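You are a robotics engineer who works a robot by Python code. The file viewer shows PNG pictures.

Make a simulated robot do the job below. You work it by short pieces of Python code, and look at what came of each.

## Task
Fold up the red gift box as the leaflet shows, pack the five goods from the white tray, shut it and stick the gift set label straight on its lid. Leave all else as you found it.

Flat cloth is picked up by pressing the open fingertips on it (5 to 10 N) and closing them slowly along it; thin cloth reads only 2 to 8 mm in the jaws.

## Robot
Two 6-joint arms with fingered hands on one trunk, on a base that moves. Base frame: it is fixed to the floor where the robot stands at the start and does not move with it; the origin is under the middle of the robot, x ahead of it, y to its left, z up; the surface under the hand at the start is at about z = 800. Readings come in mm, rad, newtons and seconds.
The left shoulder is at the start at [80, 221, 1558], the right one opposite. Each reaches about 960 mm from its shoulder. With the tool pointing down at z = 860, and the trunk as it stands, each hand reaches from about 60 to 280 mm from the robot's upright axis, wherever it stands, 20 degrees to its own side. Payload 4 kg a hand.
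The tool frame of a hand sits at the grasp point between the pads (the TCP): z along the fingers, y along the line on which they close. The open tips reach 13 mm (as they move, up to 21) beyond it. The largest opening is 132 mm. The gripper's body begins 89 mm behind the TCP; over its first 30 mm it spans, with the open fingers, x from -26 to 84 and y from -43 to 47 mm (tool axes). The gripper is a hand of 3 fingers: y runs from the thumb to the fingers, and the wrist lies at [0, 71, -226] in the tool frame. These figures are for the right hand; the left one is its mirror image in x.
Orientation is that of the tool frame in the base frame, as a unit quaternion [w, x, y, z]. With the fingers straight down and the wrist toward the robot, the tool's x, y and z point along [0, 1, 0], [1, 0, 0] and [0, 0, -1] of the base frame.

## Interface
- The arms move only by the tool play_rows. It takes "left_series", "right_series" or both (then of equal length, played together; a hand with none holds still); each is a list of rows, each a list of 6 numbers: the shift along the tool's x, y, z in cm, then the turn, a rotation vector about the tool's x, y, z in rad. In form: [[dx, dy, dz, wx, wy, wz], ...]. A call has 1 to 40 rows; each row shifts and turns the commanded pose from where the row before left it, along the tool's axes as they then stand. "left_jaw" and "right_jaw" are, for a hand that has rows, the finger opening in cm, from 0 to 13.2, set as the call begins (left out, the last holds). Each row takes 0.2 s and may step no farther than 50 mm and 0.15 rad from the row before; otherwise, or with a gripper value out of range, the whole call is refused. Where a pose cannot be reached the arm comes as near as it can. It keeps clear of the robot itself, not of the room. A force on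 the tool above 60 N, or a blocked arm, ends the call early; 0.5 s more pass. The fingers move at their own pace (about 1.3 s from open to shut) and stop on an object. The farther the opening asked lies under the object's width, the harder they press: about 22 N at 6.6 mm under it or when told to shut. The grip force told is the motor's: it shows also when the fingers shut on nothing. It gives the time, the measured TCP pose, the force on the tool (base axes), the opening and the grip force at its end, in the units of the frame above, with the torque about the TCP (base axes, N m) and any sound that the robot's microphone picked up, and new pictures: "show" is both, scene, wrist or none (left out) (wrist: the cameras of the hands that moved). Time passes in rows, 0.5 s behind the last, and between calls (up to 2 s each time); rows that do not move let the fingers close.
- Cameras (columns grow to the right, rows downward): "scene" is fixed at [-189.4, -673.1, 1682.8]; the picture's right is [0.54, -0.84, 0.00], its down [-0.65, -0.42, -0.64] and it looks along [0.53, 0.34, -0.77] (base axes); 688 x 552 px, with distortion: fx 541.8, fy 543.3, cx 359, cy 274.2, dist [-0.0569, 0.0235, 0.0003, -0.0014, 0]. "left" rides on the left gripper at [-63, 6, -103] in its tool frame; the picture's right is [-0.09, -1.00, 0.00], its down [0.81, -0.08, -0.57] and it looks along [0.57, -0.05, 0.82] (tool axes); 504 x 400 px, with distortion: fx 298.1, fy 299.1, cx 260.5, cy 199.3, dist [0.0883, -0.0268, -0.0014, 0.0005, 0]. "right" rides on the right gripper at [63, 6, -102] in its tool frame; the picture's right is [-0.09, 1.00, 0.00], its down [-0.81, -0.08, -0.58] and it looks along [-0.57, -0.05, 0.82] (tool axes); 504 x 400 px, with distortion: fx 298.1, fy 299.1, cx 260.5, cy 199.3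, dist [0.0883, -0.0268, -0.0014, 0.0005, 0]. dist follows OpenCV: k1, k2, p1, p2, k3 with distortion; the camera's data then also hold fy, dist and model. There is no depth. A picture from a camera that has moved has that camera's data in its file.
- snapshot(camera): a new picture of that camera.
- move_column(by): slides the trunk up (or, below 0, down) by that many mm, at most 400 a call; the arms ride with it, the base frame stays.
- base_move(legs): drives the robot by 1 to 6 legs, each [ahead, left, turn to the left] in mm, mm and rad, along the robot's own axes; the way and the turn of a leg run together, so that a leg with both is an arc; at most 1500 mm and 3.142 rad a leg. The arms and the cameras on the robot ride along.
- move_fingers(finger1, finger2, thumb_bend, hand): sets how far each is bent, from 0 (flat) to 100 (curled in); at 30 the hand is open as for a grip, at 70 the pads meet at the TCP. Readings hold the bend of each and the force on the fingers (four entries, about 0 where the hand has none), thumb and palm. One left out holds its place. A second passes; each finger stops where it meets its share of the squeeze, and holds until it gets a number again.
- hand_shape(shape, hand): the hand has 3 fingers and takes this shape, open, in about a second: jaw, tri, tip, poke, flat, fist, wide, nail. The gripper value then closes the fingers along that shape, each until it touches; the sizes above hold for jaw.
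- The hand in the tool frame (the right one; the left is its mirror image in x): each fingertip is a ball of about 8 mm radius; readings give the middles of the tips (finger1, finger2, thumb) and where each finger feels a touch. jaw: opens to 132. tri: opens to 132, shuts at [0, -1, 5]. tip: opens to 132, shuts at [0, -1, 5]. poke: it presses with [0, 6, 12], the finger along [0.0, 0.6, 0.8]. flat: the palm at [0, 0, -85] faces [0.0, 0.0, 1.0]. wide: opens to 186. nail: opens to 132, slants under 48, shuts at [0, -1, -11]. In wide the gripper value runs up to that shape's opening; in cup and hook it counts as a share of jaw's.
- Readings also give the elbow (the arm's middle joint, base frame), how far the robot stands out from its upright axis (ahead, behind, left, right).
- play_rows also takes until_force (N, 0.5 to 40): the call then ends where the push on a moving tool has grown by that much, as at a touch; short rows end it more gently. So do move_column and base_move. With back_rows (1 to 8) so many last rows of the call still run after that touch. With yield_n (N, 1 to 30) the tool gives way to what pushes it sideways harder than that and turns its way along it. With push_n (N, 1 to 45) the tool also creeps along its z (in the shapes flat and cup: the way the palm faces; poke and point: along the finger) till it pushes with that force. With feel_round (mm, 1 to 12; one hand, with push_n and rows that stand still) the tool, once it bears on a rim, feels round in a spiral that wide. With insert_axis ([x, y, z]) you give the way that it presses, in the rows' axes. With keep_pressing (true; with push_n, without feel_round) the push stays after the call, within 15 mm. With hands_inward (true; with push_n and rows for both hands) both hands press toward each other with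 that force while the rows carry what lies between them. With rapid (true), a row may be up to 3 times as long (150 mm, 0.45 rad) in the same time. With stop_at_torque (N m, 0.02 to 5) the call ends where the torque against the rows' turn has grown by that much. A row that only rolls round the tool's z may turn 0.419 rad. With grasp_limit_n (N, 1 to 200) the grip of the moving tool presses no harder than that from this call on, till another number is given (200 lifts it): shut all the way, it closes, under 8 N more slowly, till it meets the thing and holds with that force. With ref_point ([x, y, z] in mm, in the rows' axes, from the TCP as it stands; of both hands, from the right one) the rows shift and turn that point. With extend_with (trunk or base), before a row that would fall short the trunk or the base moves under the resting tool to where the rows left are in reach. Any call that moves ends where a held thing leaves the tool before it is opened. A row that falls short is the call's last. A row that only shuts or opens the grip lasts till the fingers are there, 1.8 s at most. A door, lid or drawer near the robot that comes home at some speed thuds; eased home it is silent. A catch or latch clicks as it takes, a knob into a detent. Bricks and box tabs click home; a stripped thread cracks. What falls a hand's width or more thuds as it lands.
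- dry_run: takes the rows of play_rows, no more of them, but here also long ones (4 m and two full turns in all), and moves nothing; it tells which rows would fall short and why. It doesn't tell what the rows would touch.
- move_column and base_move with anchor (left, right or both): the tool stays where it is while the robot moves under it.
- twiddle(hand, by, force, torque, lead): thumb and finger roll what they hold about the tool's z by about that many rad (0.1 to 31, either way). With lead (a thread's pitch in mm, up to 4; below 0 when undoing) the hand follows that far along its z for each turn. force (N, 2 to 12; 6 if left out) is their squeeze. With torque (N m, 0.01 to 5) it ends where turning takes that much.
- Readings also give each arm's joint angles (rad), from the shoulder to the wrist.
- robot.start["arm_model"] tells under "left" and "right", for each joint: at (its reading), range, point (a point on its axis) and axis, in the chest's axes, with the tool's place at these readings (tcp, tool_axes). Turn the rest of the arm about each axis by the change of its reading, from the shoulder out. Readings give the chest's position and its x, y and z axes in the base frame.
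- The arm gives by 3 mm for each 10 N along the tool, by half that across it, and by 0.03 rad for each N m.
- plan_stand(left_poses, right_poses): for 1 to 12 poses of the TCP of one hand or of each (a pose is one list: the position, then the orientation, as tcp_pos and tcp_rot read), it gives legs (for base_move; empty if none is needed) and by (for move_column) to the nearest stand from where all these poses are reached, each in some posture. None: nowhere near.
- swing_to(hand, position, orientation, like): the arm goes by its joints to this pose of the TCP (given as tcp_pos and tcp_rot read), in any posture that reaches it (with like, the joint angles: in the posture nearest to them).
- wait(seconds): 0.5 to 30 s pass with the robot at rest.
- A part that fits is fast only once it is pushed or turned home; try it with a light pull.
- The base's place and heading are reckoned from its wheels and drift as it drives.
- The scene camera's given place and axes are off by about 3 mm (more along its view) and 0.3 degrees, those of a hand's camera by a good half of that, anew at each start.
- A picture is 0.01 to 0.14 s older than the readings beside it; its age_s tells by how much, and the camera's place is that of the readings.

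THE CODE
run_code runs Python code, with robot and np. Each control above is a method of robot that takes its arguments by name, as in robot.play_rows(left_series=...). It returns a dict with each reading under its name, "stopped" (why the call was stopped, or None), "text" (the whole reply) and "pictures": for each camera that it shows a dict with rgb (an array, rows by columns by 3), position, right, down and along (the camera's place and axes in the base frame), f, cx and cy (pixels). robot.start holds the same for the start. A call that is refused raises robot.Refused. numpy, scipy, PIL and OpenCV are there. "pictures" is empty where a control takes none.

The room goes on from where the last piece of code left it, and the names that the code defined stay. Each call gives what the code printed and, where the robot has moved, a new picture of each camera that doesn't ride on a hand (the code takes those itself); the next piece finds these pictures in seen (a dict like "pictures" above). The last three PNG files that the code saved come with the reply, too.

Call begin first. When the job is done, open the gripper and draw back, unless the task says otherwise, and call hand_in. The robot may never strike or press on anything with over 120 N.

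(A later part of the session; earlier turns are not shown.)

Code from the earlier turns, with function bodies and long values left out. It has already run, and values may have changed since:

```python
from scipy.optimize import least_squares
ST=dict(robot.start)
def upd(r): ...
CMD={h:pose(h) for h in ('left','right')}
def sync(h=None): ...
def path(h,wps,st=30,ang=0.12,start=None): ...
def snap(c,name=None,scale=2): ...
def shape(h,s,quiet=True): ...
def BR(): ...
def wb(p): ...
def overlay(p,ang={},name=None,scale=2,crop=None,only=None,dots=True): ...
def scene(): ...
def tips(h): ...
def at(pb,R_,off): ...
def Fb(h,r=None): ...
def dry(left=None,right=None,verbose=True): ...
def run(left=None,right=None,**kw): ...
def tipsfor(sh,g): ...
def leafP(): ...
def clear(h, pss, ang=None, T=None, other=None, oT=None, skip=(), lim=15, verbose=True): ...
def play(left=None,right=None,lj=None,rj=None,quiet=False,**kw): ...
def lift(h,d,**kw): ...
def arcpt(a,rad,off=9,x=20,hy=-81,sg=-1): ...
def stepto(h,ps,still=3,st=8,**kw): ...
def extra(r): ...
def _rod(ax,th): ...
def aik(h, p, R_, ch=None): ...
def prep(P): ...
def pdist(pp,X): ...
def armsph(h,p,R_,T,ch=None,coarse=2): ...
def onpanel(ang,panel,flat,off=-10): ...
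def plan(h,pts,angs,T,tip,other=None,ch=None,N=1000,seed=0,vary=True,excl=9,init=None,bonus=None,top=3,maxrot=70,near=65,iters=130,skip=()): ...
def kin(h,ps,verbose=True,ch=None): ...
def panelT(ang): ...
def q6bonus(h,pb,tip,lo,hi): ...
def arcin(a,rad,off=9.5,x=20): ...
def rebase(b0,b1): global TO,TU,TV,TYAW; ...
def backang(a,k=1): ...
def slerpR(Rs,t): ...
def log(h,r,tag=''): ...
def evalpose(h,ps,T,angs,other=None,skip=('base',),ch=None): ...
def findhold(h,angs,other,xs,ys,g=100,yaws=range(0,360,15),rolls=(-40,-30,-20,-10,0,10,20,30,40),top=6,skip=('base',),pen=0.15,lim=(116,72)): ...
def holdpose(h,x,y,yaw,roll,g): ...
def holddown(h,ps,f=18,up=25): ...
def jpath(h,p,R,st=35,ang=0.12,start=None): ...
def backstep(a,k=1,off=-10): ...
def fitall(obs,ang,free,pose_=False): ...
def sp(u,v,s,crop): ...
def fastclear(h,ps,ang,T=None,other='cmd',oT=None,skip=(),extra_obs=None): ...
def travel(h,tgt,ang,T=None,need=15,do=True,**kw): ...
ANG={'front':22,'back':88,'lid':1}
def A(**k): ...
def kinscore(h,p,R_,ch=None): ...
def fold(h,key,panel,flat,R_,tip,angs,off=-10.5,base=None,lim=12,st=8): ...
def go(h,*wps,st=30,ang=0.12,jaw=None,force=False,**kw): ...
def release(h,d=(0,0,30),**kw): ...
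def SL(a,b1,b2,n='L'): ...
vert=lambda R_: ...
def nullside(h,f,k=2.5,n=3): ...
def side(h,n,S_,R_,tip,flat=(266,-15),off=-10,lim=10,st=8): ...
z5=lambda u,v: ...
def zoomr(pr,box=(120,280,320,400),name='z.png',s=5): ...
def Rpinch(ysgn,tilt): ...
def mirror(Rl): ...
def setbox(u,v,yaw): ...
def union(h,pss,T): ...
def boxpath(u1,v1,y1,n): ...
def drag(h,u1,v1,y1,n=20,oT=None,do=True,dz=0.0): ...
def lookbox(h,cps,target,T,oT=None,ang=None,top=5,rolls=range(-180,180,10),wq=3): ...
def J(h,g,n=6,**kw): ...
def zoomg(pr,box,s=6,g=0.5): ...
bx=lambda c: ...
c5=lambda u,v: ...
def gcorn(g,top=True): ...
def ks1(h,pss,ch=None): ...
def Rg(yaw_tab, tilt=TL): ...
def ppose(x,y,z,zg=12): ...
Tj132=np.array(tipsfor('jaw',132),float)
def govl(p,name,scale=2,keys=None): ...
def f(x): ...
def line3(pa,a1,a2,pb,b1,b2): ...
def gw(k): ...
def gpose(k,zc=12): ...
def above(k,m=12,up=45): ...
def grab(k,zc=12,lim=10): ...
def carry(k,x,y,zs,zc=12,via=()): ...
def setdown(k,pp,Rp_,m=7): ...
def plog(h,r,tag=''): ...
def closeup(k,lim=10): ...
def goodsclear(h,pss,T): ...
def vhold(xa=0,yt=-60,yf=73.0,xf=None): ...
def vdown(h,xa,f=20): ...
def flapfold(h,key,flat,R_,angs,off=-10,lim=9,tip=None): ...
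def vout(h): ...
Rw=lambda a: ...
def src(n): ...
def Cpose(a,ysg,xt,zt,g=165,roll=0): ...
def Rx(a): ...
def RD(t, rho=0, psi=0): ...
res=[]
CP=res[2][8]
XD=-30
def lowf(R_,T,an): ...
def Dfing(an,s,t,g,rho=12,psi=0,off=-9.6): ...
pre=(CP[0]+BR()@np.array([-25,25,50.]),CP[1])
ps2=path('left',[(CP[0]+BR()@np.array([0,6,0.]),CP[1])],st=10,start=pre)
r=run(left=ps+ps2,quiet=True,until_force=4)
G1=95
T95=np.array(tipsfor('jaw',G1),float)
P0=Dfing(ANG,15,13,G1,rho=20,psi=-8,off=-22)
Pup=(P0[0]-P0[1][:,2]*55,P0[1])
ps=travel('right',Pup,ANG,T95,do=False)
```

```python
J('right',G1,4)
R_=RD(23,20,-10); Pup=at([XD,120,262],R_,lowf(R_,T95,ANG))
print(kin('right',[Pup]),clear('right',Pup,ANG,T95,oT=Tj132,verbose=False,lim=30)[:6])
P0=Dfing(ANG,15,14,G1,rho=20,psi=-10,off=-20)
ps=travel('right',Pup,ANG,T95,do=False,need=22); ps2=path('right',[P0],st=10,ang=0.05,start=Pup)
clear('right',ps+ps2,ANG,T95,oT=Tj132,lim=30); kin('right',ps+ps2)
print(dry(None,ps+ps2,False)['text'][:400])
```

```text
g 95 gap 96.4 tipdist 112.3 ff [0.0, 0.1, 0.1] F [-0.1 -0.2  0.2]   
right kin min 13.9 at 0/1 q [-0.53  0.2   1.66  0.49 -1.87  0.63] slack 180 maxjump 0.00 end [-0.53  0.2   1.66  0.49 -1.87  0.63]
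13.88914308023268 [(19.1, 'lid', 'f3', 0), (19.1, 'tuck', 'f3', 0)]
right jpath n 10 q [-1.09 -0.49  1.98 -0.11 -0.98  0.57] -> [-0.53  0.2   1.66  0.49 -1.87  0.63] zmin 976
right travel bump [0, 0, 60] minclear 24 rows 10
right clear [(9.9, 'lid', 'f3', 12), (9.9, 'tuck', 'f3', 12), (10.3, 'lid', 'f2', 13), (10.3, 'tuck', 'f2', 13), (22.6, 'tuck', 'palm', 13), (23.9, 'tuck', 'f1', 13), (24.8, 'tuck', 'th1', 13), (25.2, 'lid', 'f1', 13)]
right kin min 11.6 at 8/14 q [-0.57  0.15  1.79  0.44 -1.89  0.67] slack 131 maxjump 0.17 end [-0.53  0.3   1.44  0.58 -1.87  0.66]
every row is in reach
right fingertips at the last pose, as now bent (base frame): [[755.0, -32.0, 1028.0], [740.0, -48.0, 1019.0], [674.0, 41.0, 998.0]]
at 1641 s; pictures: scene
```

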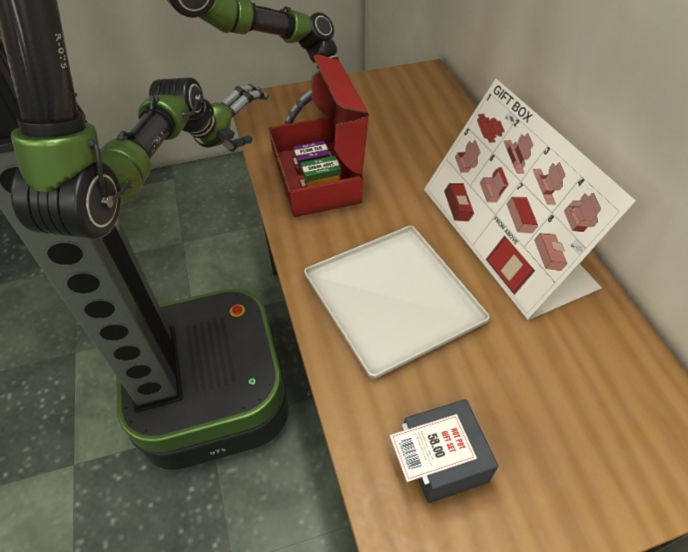

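```python
r=run(right=ps+[ps[-1]]*2,quiet=True); print(r['stopped'],tips('right'),Fb('right'))
r=run(right=ps2,quiet=True,until_force=3); print(r['stopped'],tips('right'),Fb('right'))
pr=snap('right'); overlay(pr,ANG,'r.png',2)
overlay(scene(),ANG,'ov.png',4,(200,20,440,260));
```

```text
None [[-31.8 120.5 263.5]
 [ -9.5 119.7 255.7]
 [-39.1  17.7 217.2]] [0.16 0.76 0.  ]
None [[-53.6 122.7 225.8]
 [-31.4 120.6 218.2]
 [-61.4  13.9 196.2]] [ 0.31  0.25 -0.5 ]
at 1646 s; pictures: scene, r.png, ov.png
```

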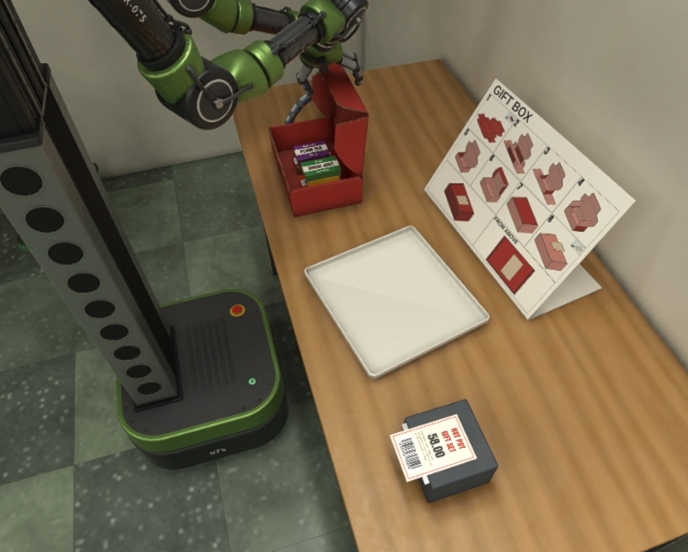

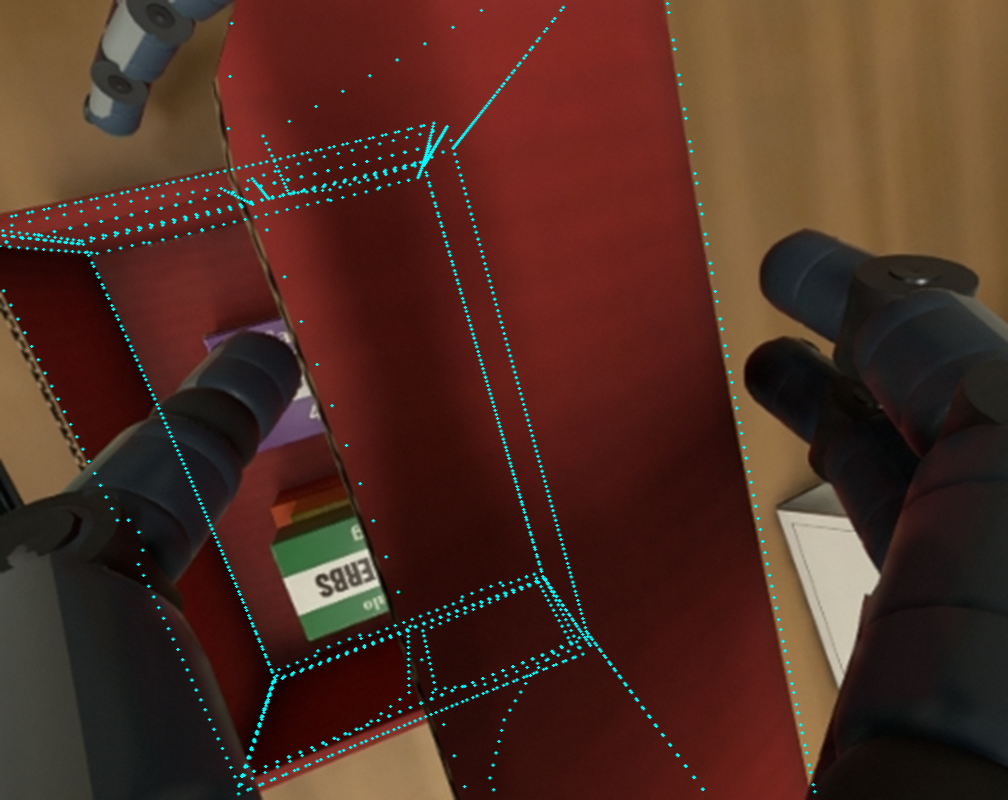

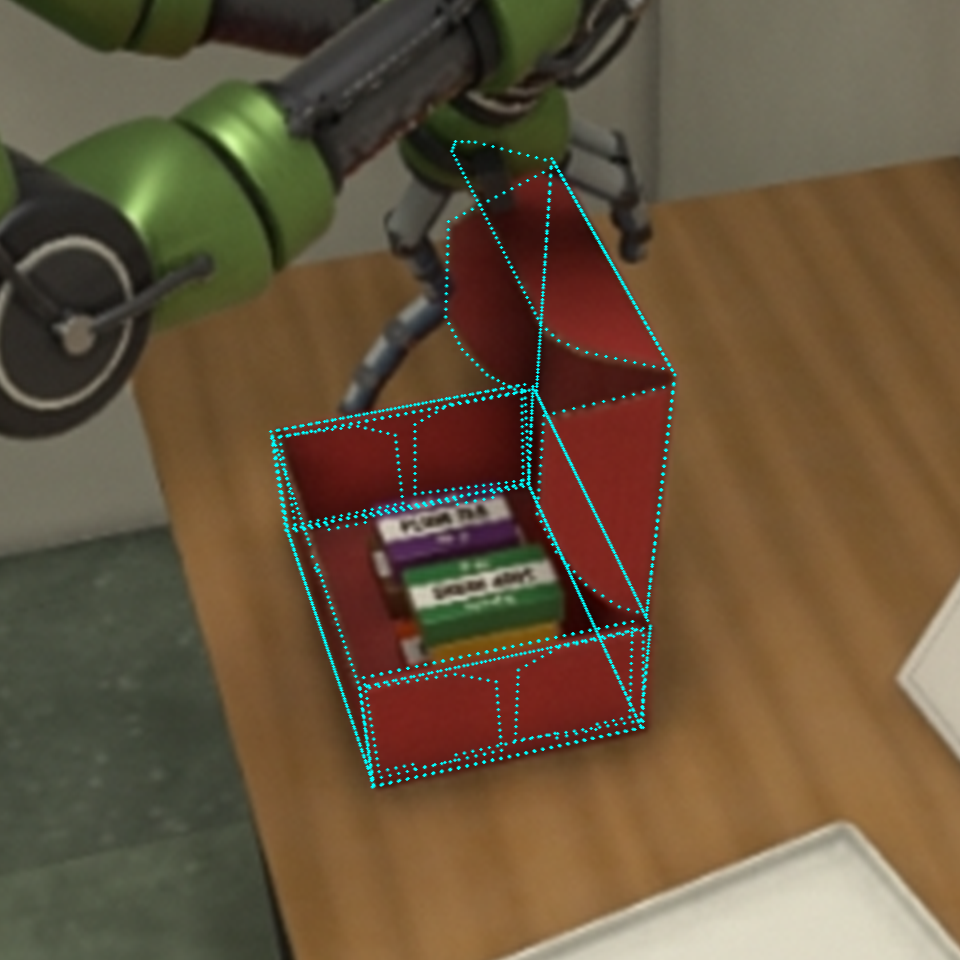

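```python
def rep(tag,r,h='right'):
    o='left' if h=='right' else 'right'
    print(tag,'tips',tips(h)[1],tips(h)[2],'F',Fb(h,r).round(1),'ff',[ST[h+'_finger forces'][i] for i in (0,1,4)],'oF',Fb(o,r).round(1),'oth',ST[o+'_finger forces'][4],r.get('heard',''),(r['stopped'] or '')[:70])
for th,s,t,bk in ((0,15,14,86),(8,16,14,87),(16,17,15,88),(24,18,16,88.5),(32,19,17,89)):
    an=A(lid=th,back=bk); ps=Dfing(an,s,t,G1,rho=20,psi=-10+th*0.1)
    r=stepto('right',ps,still=2); rep(th,r)
    if r['stopped'] or np.linalg.norm(Fb('right',r))>6: break
pr=snap('right'); overlay(pr,an,'r.png',2)
pl=snap('left'); overlay(pl,an,'l.png',2)
overlay(scene(),an,'ov.png',4,(200,20,440,260));
```

```text
0 tips [-30.7 106.8 219.5] [-6.040e+01  1.000e-01  1.971e+02] F [ 0.4 -0.2  0. ] ff [0.1, 0.2, 0.1] oF [-0.2 -0.1 -0.1] oth 0.1  
8 tips [-30.3  82.3 220.3] [-58.6 -26.1 197.7] F [ 0.1  0.7 -0.5] ff [0.1, 0.8, 0.0] oF [0.1 0.  0.1] oth 0.1  
16 tips [-29.   60.2 217.8] [-56.2 -48.2 193.5] F [-0.5  0.8  0.8] ff [0.0, 1.3, 0.0] oF [ 0.1 -0.   0.3] oth 0.1  
24 tips [-29.3  41.5 209.2] [-55.5 -67.7 183.7] F [-0.   1.   0.5] ff [0.0, 1.9, 0.0] oF [ 0.1 -0.   0.1] oth 0.0  
32 tips [-29.9  19.7 200.5] [-54.2 -87.2 173.4] F [-0.8  1.5  1.3] ff [0.0, 2.1, 0.0] oF [ 0.4 -0.  -0.4] oth 0.0
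at 1651 s; pictures: scene, r.png, l.png, ov.png
```

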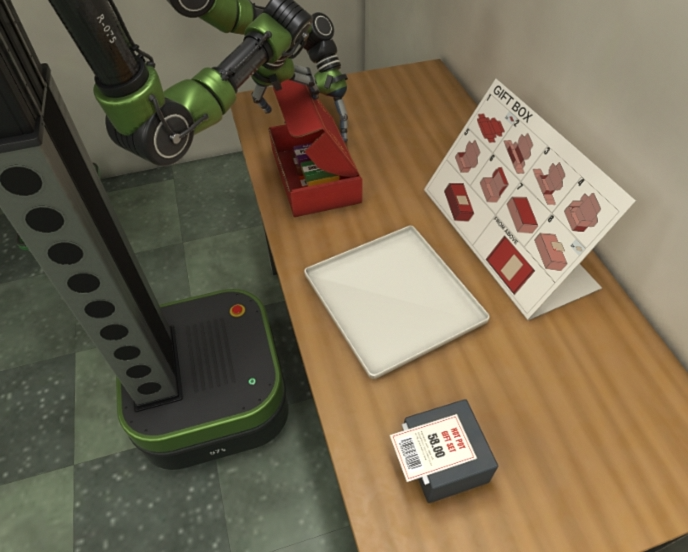

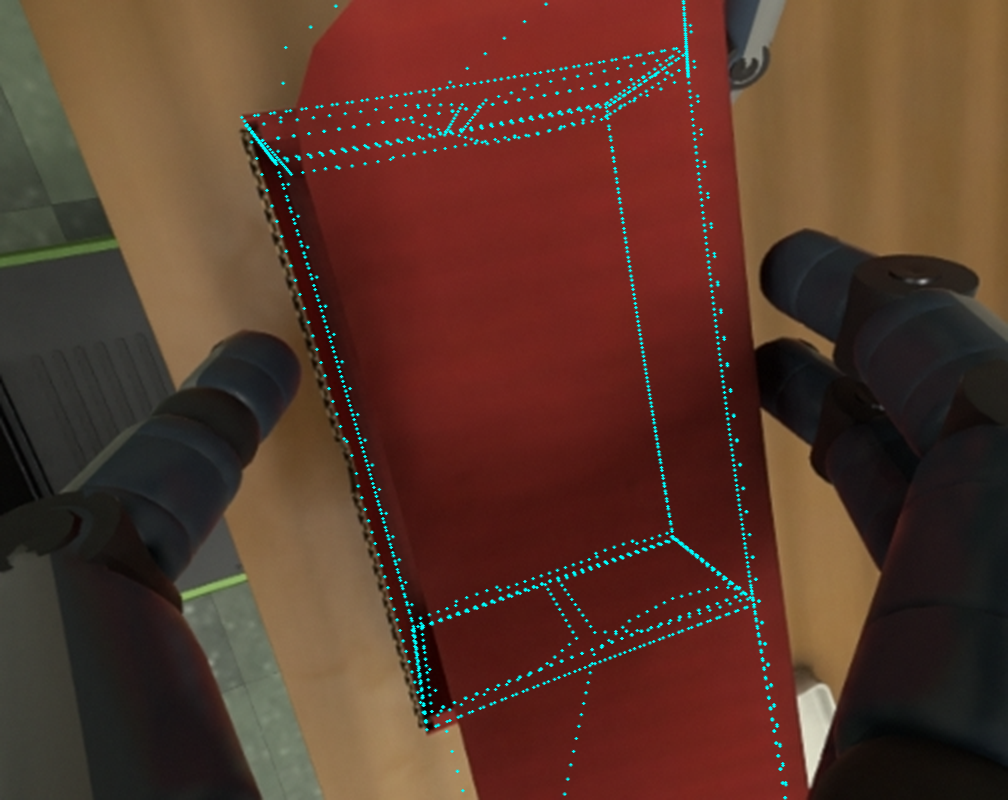

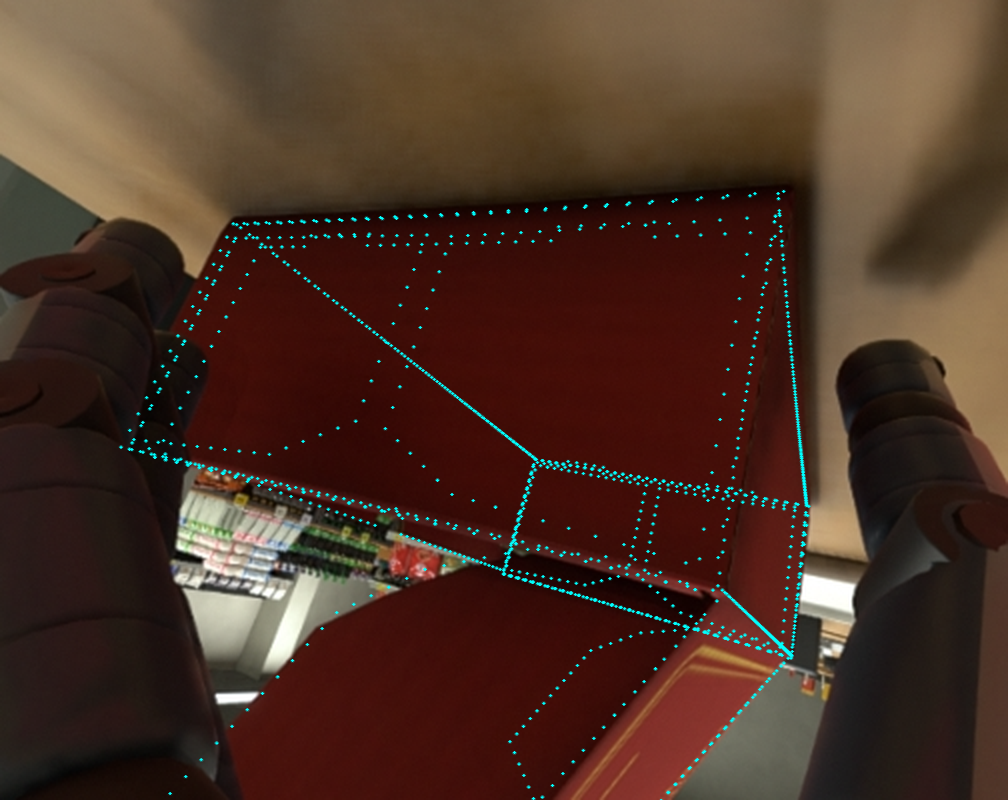

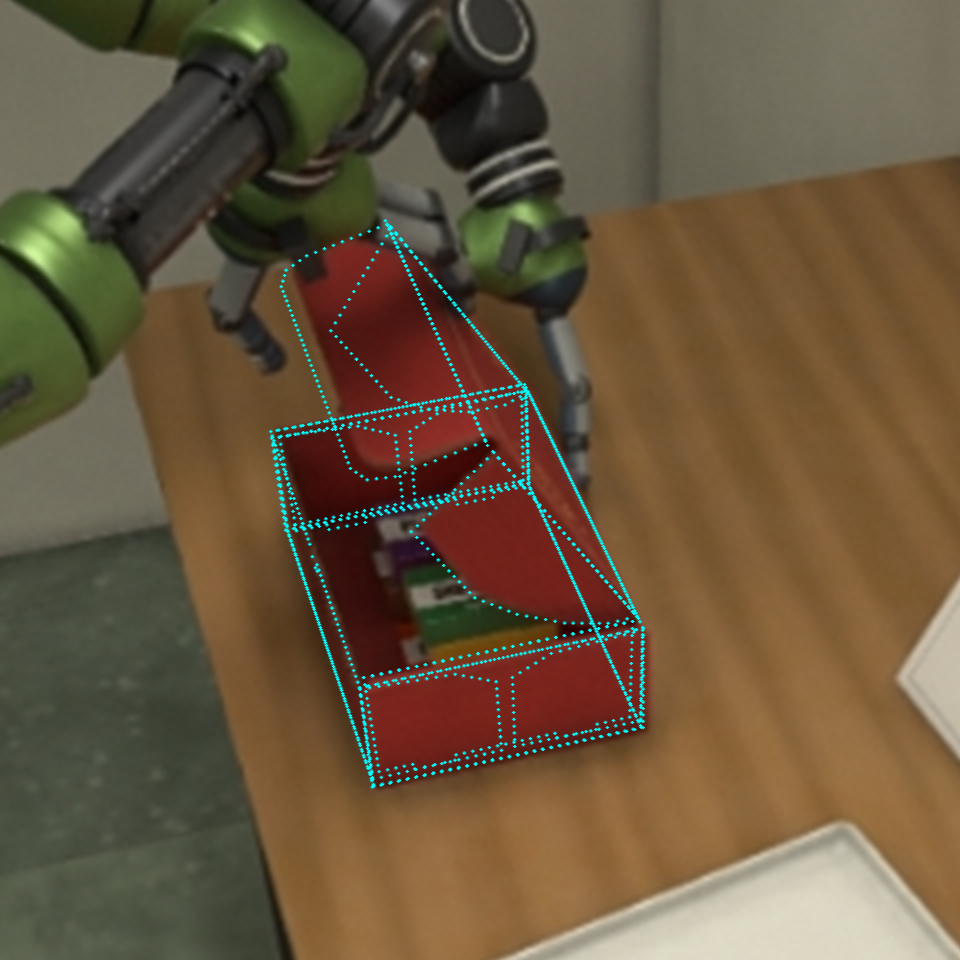

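```python
for th,s,t,bk in ((39,19,18,88),(46,19,19,88),(52,19,20,88)):
    an=A(lid=th,back=bk); ps=Dfing(an,s,t,G1,rho=20-(th-32)*0.3,psi=-6.8+(th-32)*0.2)
    print(kin('right',[ps],False))
    r=stepto('right',ps,still=2); rep(th,r)
    if r['stopped'] or np.linalg.norm(Fb('right',r))>6: break
pr=snap('right'); overlay(pr,an,'r.png',2)
pl=snap('left'); overlay(pl,an,'l.png',2)
psn=scene(); overlay(psn,an,'ov.png',5,(240,60,400,240));
```

```text
19.38645791333906
39 tips [-29.9   8.3 195.8] [-51.9 -99.3 164.7] F [-0.3  1.2  1.8] ff [0.1, 2.1, 0.0] oF [-0.3  0.  -0.2] oth 0.1  
20.94392396161704
46 tips [-29.1  -7.3 183.6] [ -49.2 -113.7  151.9] F [-0.9  1.3  1.5] ff [0.0, 1.9, 0.0] oF [ 0.2 -0.1  0. ] oth 0.0  
22.8713562139248
52 tips [-29.2 -15.  175. ] [ -45.8 -122.3  139.3] F [-0.3  0.7  1.3] ff [0.0, 1.9, 0.1] oF [-0.4 -0.1 -0.3] oth 0.0
at 1655 s; pictures: scene, r.png, l.png, ov.png
```

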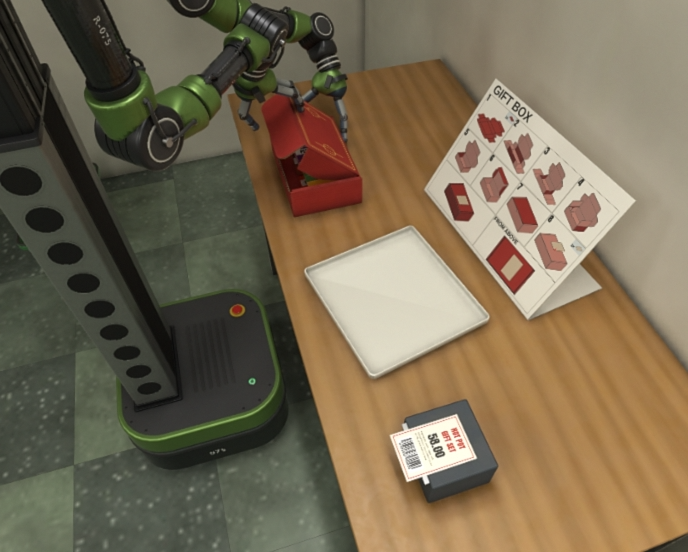

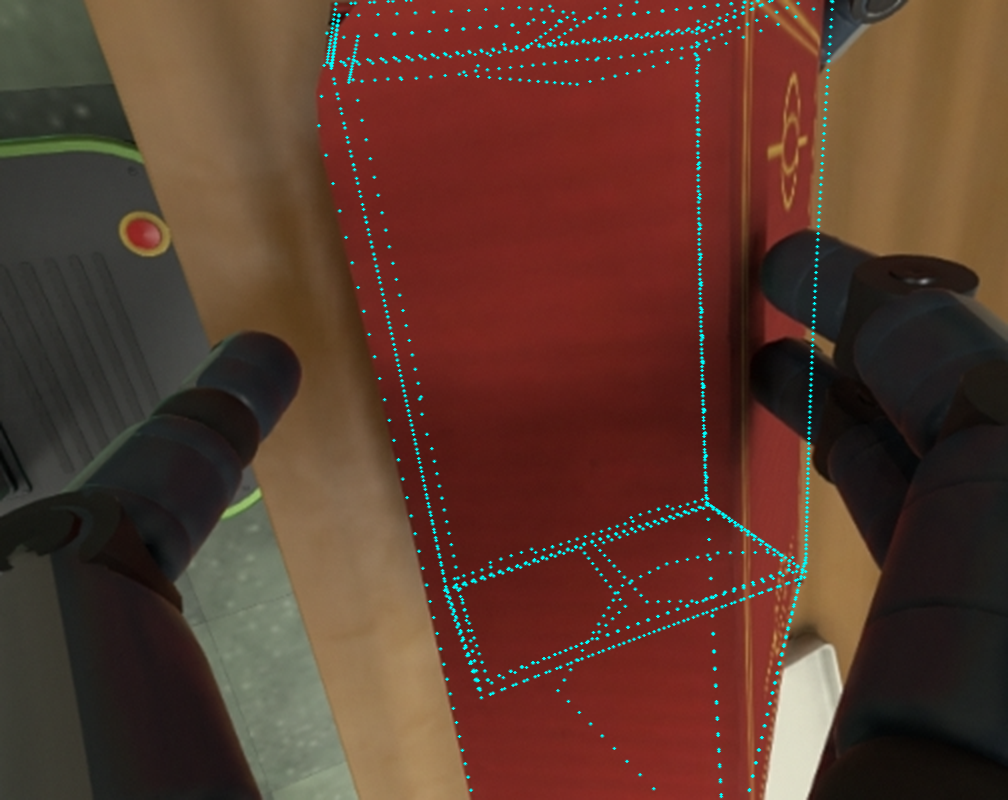

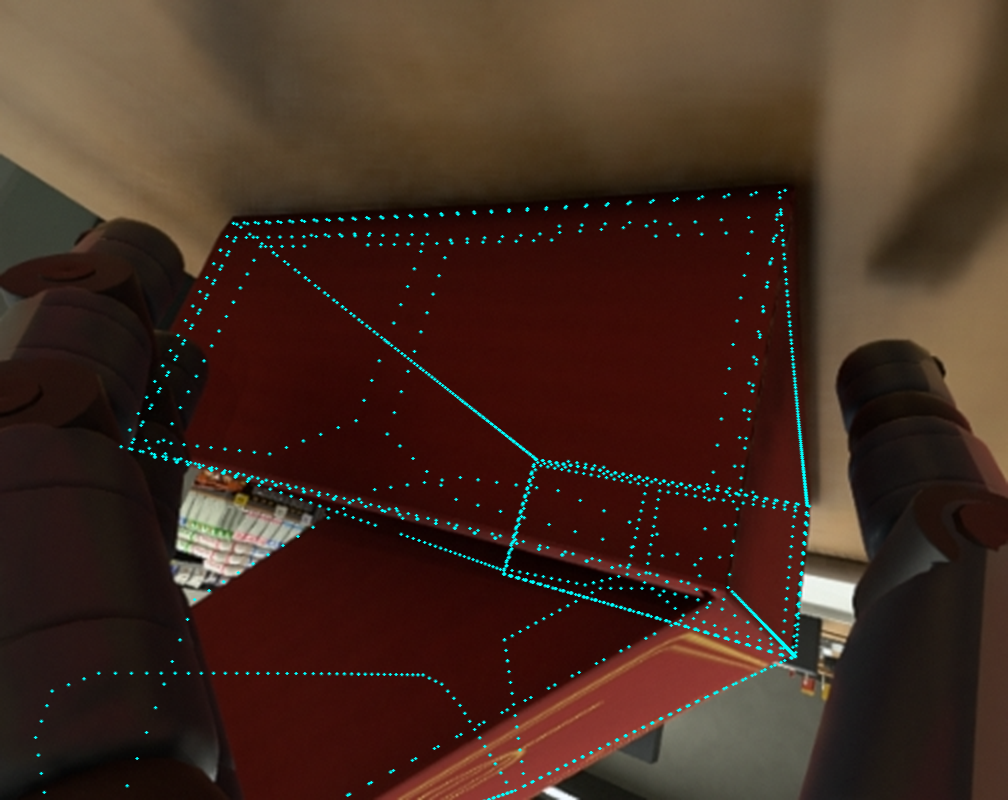

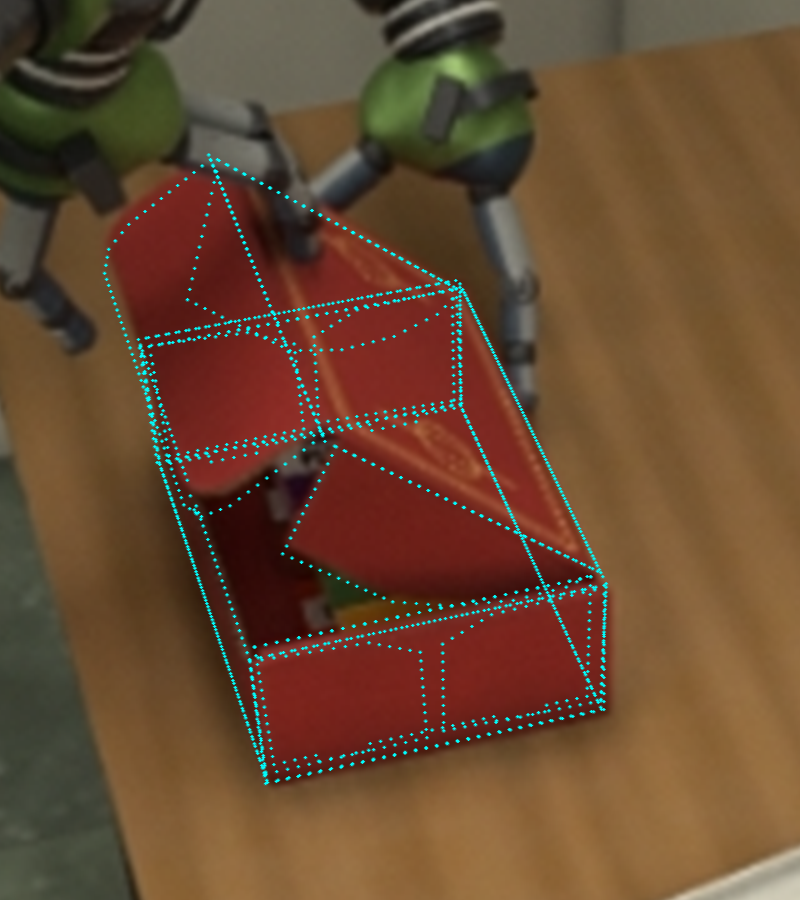

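```python
r=go('left',(CMD['left'][0]+BR()@np.array([0,-8.5,0]),CMD['left'][1]),st=2,until_force=1.0,quiet=True); print(r['stopped'],tips('left')[2],Fb('left'),ST['left_finger forces'])
def inpanel(an,panel,pb):
    T=panelT(an)[panel]; return T[:3,:3].T@(np.array(pb,float)-T[:3,3])
def Dpinch(an,d,T,rho=12,psi=-2,verbose=False):
    T=np.array(T,float)
    def mk(x):
        R_=RD(x[0],rho,psi); return at(onpanel(an,'lid',(XD,314-x[1]),-9.6),R_,lowf(R_,T,an))
    def f(x):
        ps=mk(x); q=inpanel(an,'tuck',wb(ps[0]+ps[1]@T[2])); return [q[1]-314-d,q[2]+9.6]
    s=least_squares(f,[30,25]); ps=mk(s.x)
    if verbose: print('t %.1f s %.1f'%tuple(s.x),'thumb',wb(ps[0]+ps[1]@T[2]).round(1),'tuck tip',onpanel(an,'tuck',(0,384),-1.6).round(1)[1:],'kin %.0f'%kin('right',[ps],False),'res %.2f'%abs(s.fun).max())
    return ps
for g in (46,52,58):
    print('gap',g)
    for th,tau,d in ((54,72,48),(56,80,48),(58,90,48),(60,100,48),(62,107,48),(66,107,47),(70,106,45),(73,104,42)):
        print(th,tau,d,end=' '); Dpinch(A(lid=th,back=87,tuck=tau),d,tipsfor('jaw',g),verbose=True)
```

```text
None [-89.6  91.8  23. ] [0.1  0.84 0.1 ] [0.0, 0.0, 0.1, 0.0, 0.0, 0.1]
gap 46
54 72 48 t 20.7 s 10.6 thumb [-43.7 -83.3 156.2] tuck tip [-97.4 137.5] kin 18 res 0.00
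56 80 48 t 27.9 s 11.8 thumb [-43.7 -82.9 144.3] tuck tip [-93.5 123.4] kin 30 res 0.00
58 90 48 t 35.0 s 15.1 thumb [-43.7 -79.9 131.7] tuck tip [-86.  109.1] kin 43 res 0.00
60 100 48 t 39.3 s 21.2 thumb [-43.7 -75.2 120.5] tuck tip [-76.4  97.1] kin 52 res 0.00
62 107 48 t 40.7 s 27.8 thumb [-43.7 -71.4 112. ] tuck tip [-69.   88.7] kin 57 res 0.00
66 107 47 t 42.4 s 29.8 thumb [-43.7 -73.5 102. ] tuck tip [-69.6  78. ] kin 62 res 0.00
70 106 45 t 42.5 s 32.2 thumb [-43.7 -75.5  93.1] tuck tip [-70.6  67.3] kin 65 res 0.00
73 104 42 t 40.4 s 34.8 thumb [-43.7 -77.5  88.2] tuck tip [-72.5  59.5] kin 63 res 0.00
gap 52
54 72 48 t 13.5 s 20.5 thumb [-43.9 -83.3 156.2] tuck tip [-97.4 137.5] kin 9 res 0.00
56 80 48 t 19.4 s 23.0 thumb [-43.9 -82.9 144.3] tuck tip [-93.5 123.4] kin 19 res 0.00
58 90 48 t 24.9 s 27.7 thumb [-43.9 -79.9 131.7] tuck tip [-86.  109.1] kin 29 res 0.00
60 100 48 t 28.4 s 34.7 thumb [-43.9 -75.2 120.5] tuck tip [-76.4  97.1] kin 36 res 0.00
62 107 48 t 30.1 s 41.1 thumb [-43.9 -71.4 112. ] tuck tip [-69.   88.7] kin 41 res 0.00
66 107 47 t 32.6 s 42.3 thumb [-43.9 -73.5 102. ] tuck tip [-69.6  78. ] kin 47 res 0.00
70 106 45 t 33.9 s 43.6 thumb [-43.9 -75.5  93.1] tuck tip [-70.6  67.3] kin 52 res 0.00
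73 104 42 t 33.0 s 44.9 thumb [-43.9 -77.5  88.2] tuck tip [-72.5  59.5] kin 52 res 0.00
gap 58
54 72 48 t 8.1 s 29.3 thumb [-44.1 -83.3 156.2] tuck tip [-97.4 137.5] kin 4 res 0.00
56 80 48 t 13.4 s 32.4 thumb [-44.1 -82.9 144.3] tuck tip [-93.5 123.4] kin 12 res 0.00
58 90 48 t 18.2 s 37.9 thumb [-44.1 -79.9 131.7] tuck tip [-86.  109.1] kin 20 res 0.00
60 100 48 t 21.3 s 45.2 thumb [-44.1 -75.2 120.5] tuck tip [-76.4  97.1] kin 27 res 0.00
62 107 48 t 23.0 s 51.4 thumb [-44.1 -71.4 112. ] tuck tip [-69.   88.7] kin 31 res 0.00
66 107 47 t 25.9 s 52.3 thumb [-44.1 -73.5 102. ] tuck tip [-69.6  78. ] kin 38 res 0.00
70 106 45 t 27.7 s 53.1 thumb [-44.1 -75.5  93.1] tuck tip [-70.6  67.3] kin 43 res 0.00
73 104 42 t 27.6 s 53.7 thumb [-44.1 -77.5  88.2] tuck tip [-72.5  59.5] kin 44 res 0.00
at 1656 s; pictures: scene
```

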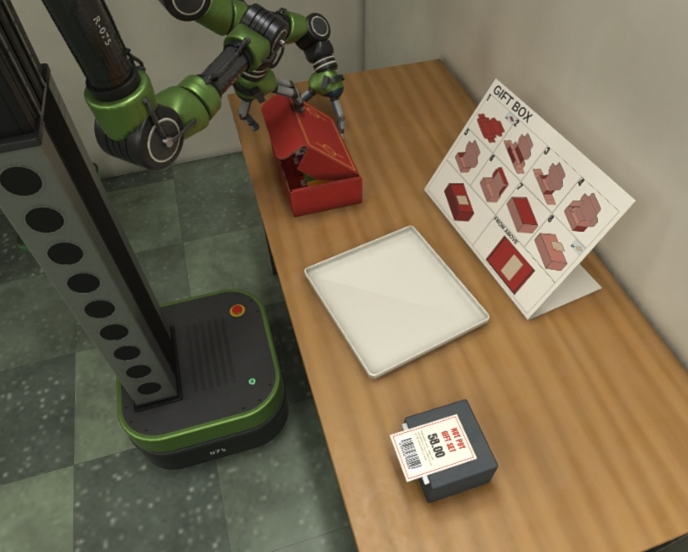

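```python
seq=((95,54,26,17),(85,56,25,15),(75,57,23,14),(64,57,21,14),(54,57,18,14))
for g,th,s,t in seq:
    an=A(lid=th,back=87); ps=Dfing(an,s,t,g,rho=13,psi=-4); T=np.array(tipsfor('jaw',g))
    print(g,'kin %.0f'%kin('right',[ps],False),'thumb in tuck',(inpanel(an,'tuck',wb(ps[0]+ps[1]@T[2]))-[0,314,0]).round(1),clear('right',ps,an,T,verbose=False,lim=8)[:5])
```

```text
95 kin 20 thumb in tuck [-49.3  88.5 -12.3] [(1.4, 'lid', 'f3', 0)]
85 kin 18 thumb in tuck [-48.6  76.8 -17.2] [(1.4, 'lid', 'f3', 0)]
75 kin 16 thumb in tuck [-47.9  66.7 -18.6] [(1.4, 'lid', 'f3', 0)]
64 kin 15 thumb in tuck [-47.1  57.2 -16.4] [(1.4, 'lid', 'f3', 0)]
54 kin 14 thumb in tuck [-46.4  48.9 -15.5] [(1.4, 'lid', 'f3', 0), (7.2, 'tuck', 'th2', 0)]
at 1656 s; pictures: none, as the robot has not moved
```

```python
for g,th,s,t in seq:
    an=A(lid=th,back=87); ps=Dfing(an,s,t,g,rho=13,psi=-4)
    pp=path('right',[ps],10,0.08); pp+=[pp[-1]]*3
    r=play(right=pp,rj=g,quiet=True); rep(g,r); print('   gap',ST['right_finger_gap'],ST['right_fingertips'])
    if r['stopped'] or np.linalg.norm(Fb('right',r))>6: break
pr=snap('right'); overlay(pr,an,'r.png',2)
psn=scene(); overlay(psn,an,'ov.png',5,(240,60,400,240));
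```

```text
95 tips [-29.8 -11.3 167.5] [ -48.9 -117.9  138.2] F [0.3 0.6 1.2] ff [0.1, 1.1, 0.1] oF [-0.  -0.1 -0.2] oth 0.1  
   gap 95.8 [[12.1, 55.1, 6.3], [-12.2, 54.3, 5.5], [0.0, -57.2, 4.1]]
85 tips [-30.4 -14.  166.9] [ -48.5 -113.1  144. ] F [0.1 1.  1. ] ff [0.1, 1.3, 0.0] oF [-0.   0.1 -0. ] oth 0.0  
   gap 85.8 [[11.7, 50.7, 4.9], [-12.0, 51.7, 5.3], [-0.4, -51.0, 3.8]]
75 tips [-30.5 -18.1 162.8] [ -48.5 -101.5  145.6] F [-0.1  0.8  1.2] ff [0.2, 1.4, 0.2] oF [-0.3 -0.2 -0. ] oth 0.1  
   gap 68.4 [[12.2, 43.2, 5.3], [-12.4, 45.6, 5.1], [0.6, -40.5, 4.0]]
64 tips [-30.5 -18.8 165.1] [-47.9 -98.6 150.3] F [-0.1 -0.2  0.6] ff [0.0, 0.0, 0.8] oF [ 0.   0.  -0.4] oth 0.0  
   gap 64.9 [[12.4, 38.9, 4.9], [-12.1, 40.2, 5.8], [0.8, -41.8, 3.7]]
54 tips [-30.2 -23.1 165.8] [-45.4 -84.1 155.8] F [0.4 0.1 0.8] ff [0.0, 1.1, 0.5] oF [-0.2  0.1  0.1] oth 0.0  
   gap 45.5 [[12.4, 29.1, 3.8], [-12.4, 32.9, 5.8], [-0.3, -29.5, 3.3]]
at 1662 s; pictures: scene, r.png, ov.png
```

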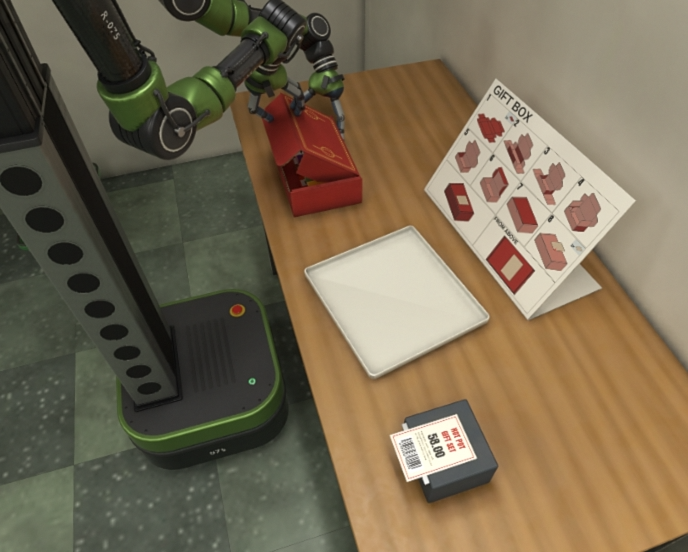

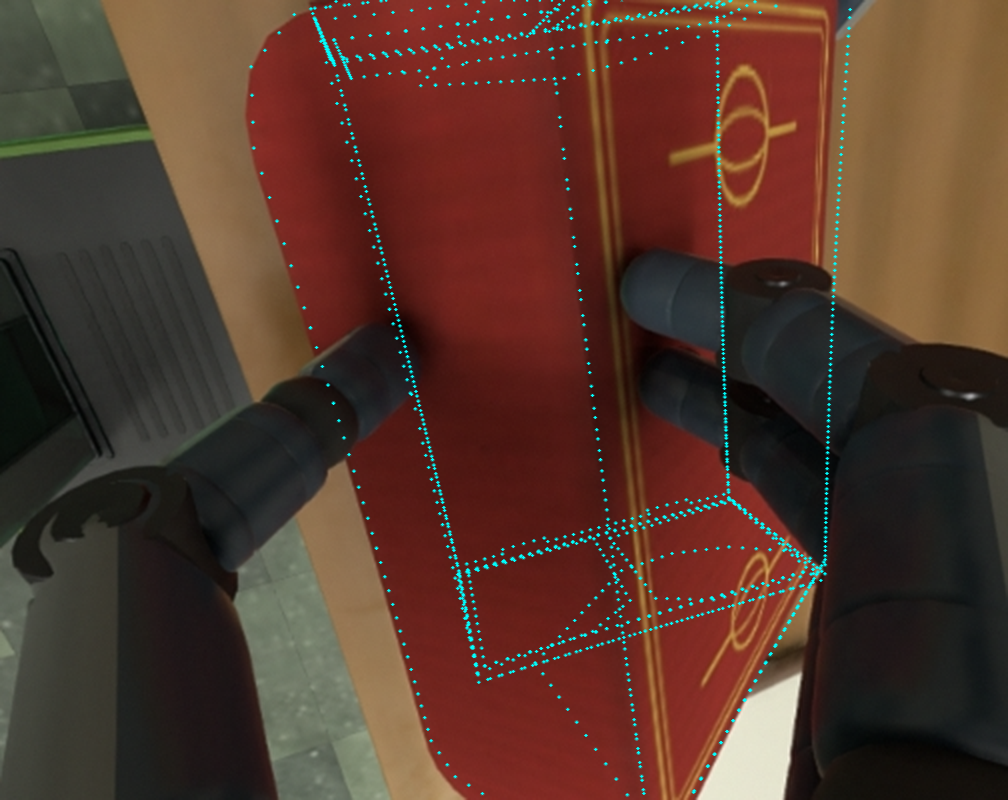

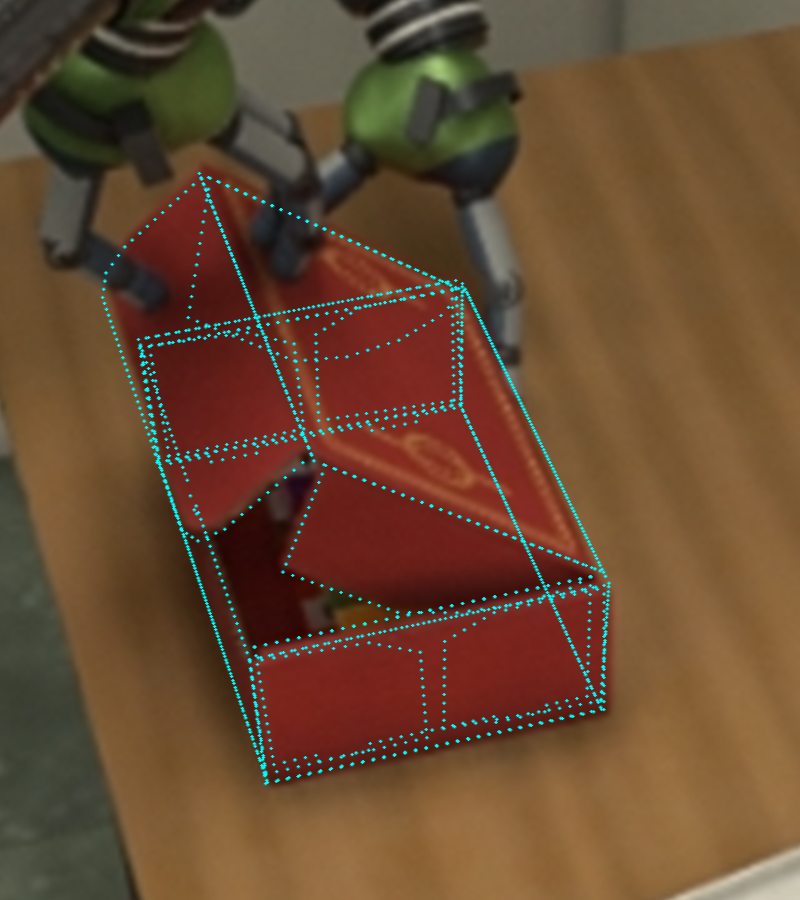

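```python
print(ST['right_bend'])
r=upd(robot.move_fingers(finger1=54,finger2=54,thumb_bend=54,hand='right')); rep('mf',r); print(ST['right_bend'],ST['right_fingertips'],ST['right_finger_gap'])
r=upd(robot.wait(seconds=0.5)); rep('w',r); print(ST['right_bend'],ST['right_fingertips'],ST['right_finger_gap'])
```

```text
[58.0, 55.0, 56.0]
mf tips [-30.4 -29.8 165. ] [-45.9 -82.9 155.6] F [-0.1  0.1  0.9] ff [0.0, 0.9, 0.0] oF [ 0.1  0.2 -0.1] oth 0.1  
[54.0, 59.0, 57.0] [[11.9, 33.9, 4.7], [-12.4, 26.0, 4.8], [0.2, -28.7, 3.8]] 49.3
w tips [-30.5 -18.4 167.5] [-45.8 -85.2 156.4] F [-0.1 -1.   0.7] ff [0.0, 0.9, 1.3] oF [ 0. -0.  0.] oth 0.0  
[54.0, 52.0, 56.0] [[11.9, 33.9, 4.7], [-11.7, 38.3, 5.5], [0.1, -30.1, 2.7]] 50.4
at 1664 s; pictures: scene
```

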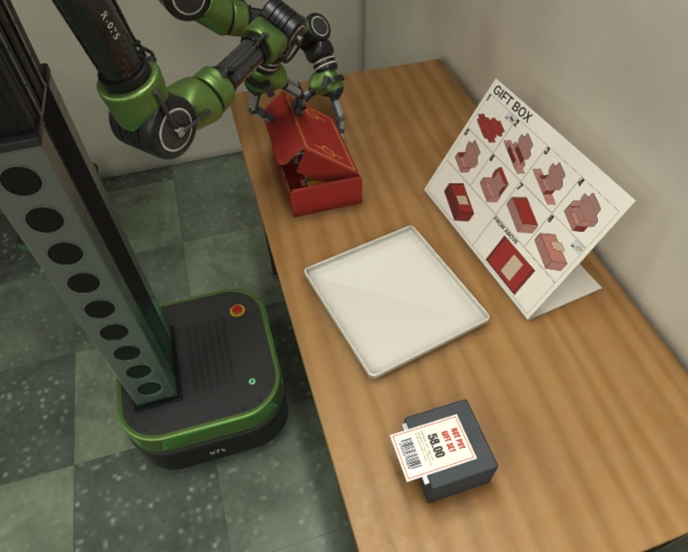

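```python
for i in range(8):
    r=upd(robot.wait(seconds=0.5)); print(ST['t'],ST['right_bend'],np.array(ST['right_fingertips'])[:,1],[ST['right_finger forces'][i] for i in (0,1,4)],Fb('right',r).round(1))
```

```text
1665.0 [54.0, 59.0, 50.0] [ 33.9  26.9 -36.9] [0.0, 1.2, 0.1] [0.4 1.5 0.4]
1665.5 [54.0, 50.0, 55.0] [ 33.9  39.8 -32.9] [0.1, 0.0, 0.9] [-0.8  0.1  0.9]
1666.2 [54.0, 55.0, 54.0] [ 33.9  34.3 -36. ] [0.0, 0.9, 0.2] [-0.2  0.   0.9]
1666.9 [54.0, 55.0, 54.0] [ 33.9  34.  -29.9] [0.0, 0.5, 1.2] [0.1 0.3 1.5]
1667.4 [54.0, 54.0, 55.0] [ 33.9  35.2 -36.1] [0.0, 0.0, 0.8] [-0.2 -0.5  0.6]
1667.9 [54.0, 54.0, 52.0] [ 33.9  34.2 -36.2] [0.0, 0.7, 0.1] [-0.1  0.4  0.7]
1668.5 [54.0, 55.0, 57.0] [ 33.9  31.8 -33.9] [0.1, 0.4, 1.2] [ 0.2 -0.3  0.9]
1669.1 [54.0, 53.0, 48.0] [ 33.9  36.2 -35.9] [0.0, 0.3, 0.8] [-0.2 -0.2  1.2]
at 1669 s; pictures: scene
```

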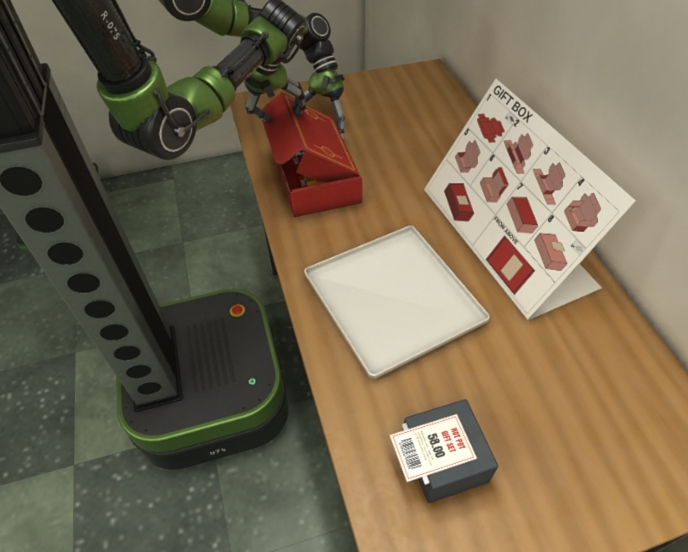

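```python
TP=np.array([[12,34,5],[-12,34,5],[0,-35,4.]])
def pstep(th,tau,d,bk=87,still=3,**kw):
    an=A(lid=th,back=bk,tuck=tau); ps=Dpinch(an,d,TP,rho=12,psi=-3,verbose=True)
    r=stepto('right',ps,still=still,st=5,**kw); rep((th,tau),r); print('    y',np.array(ST['right_fingertips'])[:,1]); return an,r
for th,tau,d in ((58,78,51),(59,86,50),(60,94,49)):
    an,r=pstep(th,tau,d,grasp_limit_n=12)
    if r['stopped'] or np.linalg.norm(Fb('right',r))>8: break
for i in range(3):
    r=upd(robot.wait(seconds=0.5)); print(ST['t'],ST['right_bend'],np.array(ST['right_fingertips'])[:,1],[ST['right_finger forces'][i] for i in (0,1,4)],Fb('right',r).round(1))
pr=snap('right'); overlay(pr,an,'r.png',2)
psn=scene(); overlay(psn,an,'ov.png',5,(240,60,400,240));
```

```text
t 25.1 s 17.0 thumb [-45.1 -88.3 137.8] tuck tip [-96.8 119. ] kin 29 res 0.00
(58, 78) tips [-30.5 -24.8 166.7] [-44.7 -85.1 140.8] F [ 0.1 -1.1  0.7] ff [0.0, 0.0, 1.9] oF [-0.1 -0.2 -0.1] oth 0.0  
    y [ 33.9  34.5 -31.7]
t 28.2 s 21.8 thumb [-45.1 -84.4 129.8] tuck tip [-90.4 109.1] kin 35 res 0.00
(59, 86) tips [-30.7 -21.7 161.9] [-45.3 -82.3 134.7] F [ 0.1 -1.6  1.3] ff [0.1, 0.1, 1.5] oF [0.2 0.4 0.3] oth 0.3  
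    y [ 33.9  34.5 -32.3]
t 29.8 s 28.2 thumb [-45.1 -79.7 122.7] tuck tip [-82.9 100.5] kin 39 res 0.00
(60, 94) tips [-30.5 -18.8 155.2] [-44.7 -79.9 124.5] F [-0.3 -1.8  1.6] ff [0.0, 0.1, 2.9] oF [ 0.2  0.8 -0.1] oth 0.8  
    y [ 33.9  33.3 -35.6]
1674.8 [54.0, 55.0, 54.0] [ 33.9  33.3 -34.4] [0.0, 0.1, 2.8] [-0.3 -2.1  1.1]
1675.4 [54.0, 55.0, 54.0] [ 33.9  33.3 -34.4] [0.0, 0.2, 2.8] [-0.1 -2.6  1.4]
1675.9 [54.0, 55.0, 54.0] [ 33.9  33.3 -34.4] [0.1, 0.2, 2.8] [-0.4 -2.6  1.6]
at 1676 s; pictures: scene, r.png, ov.png
```

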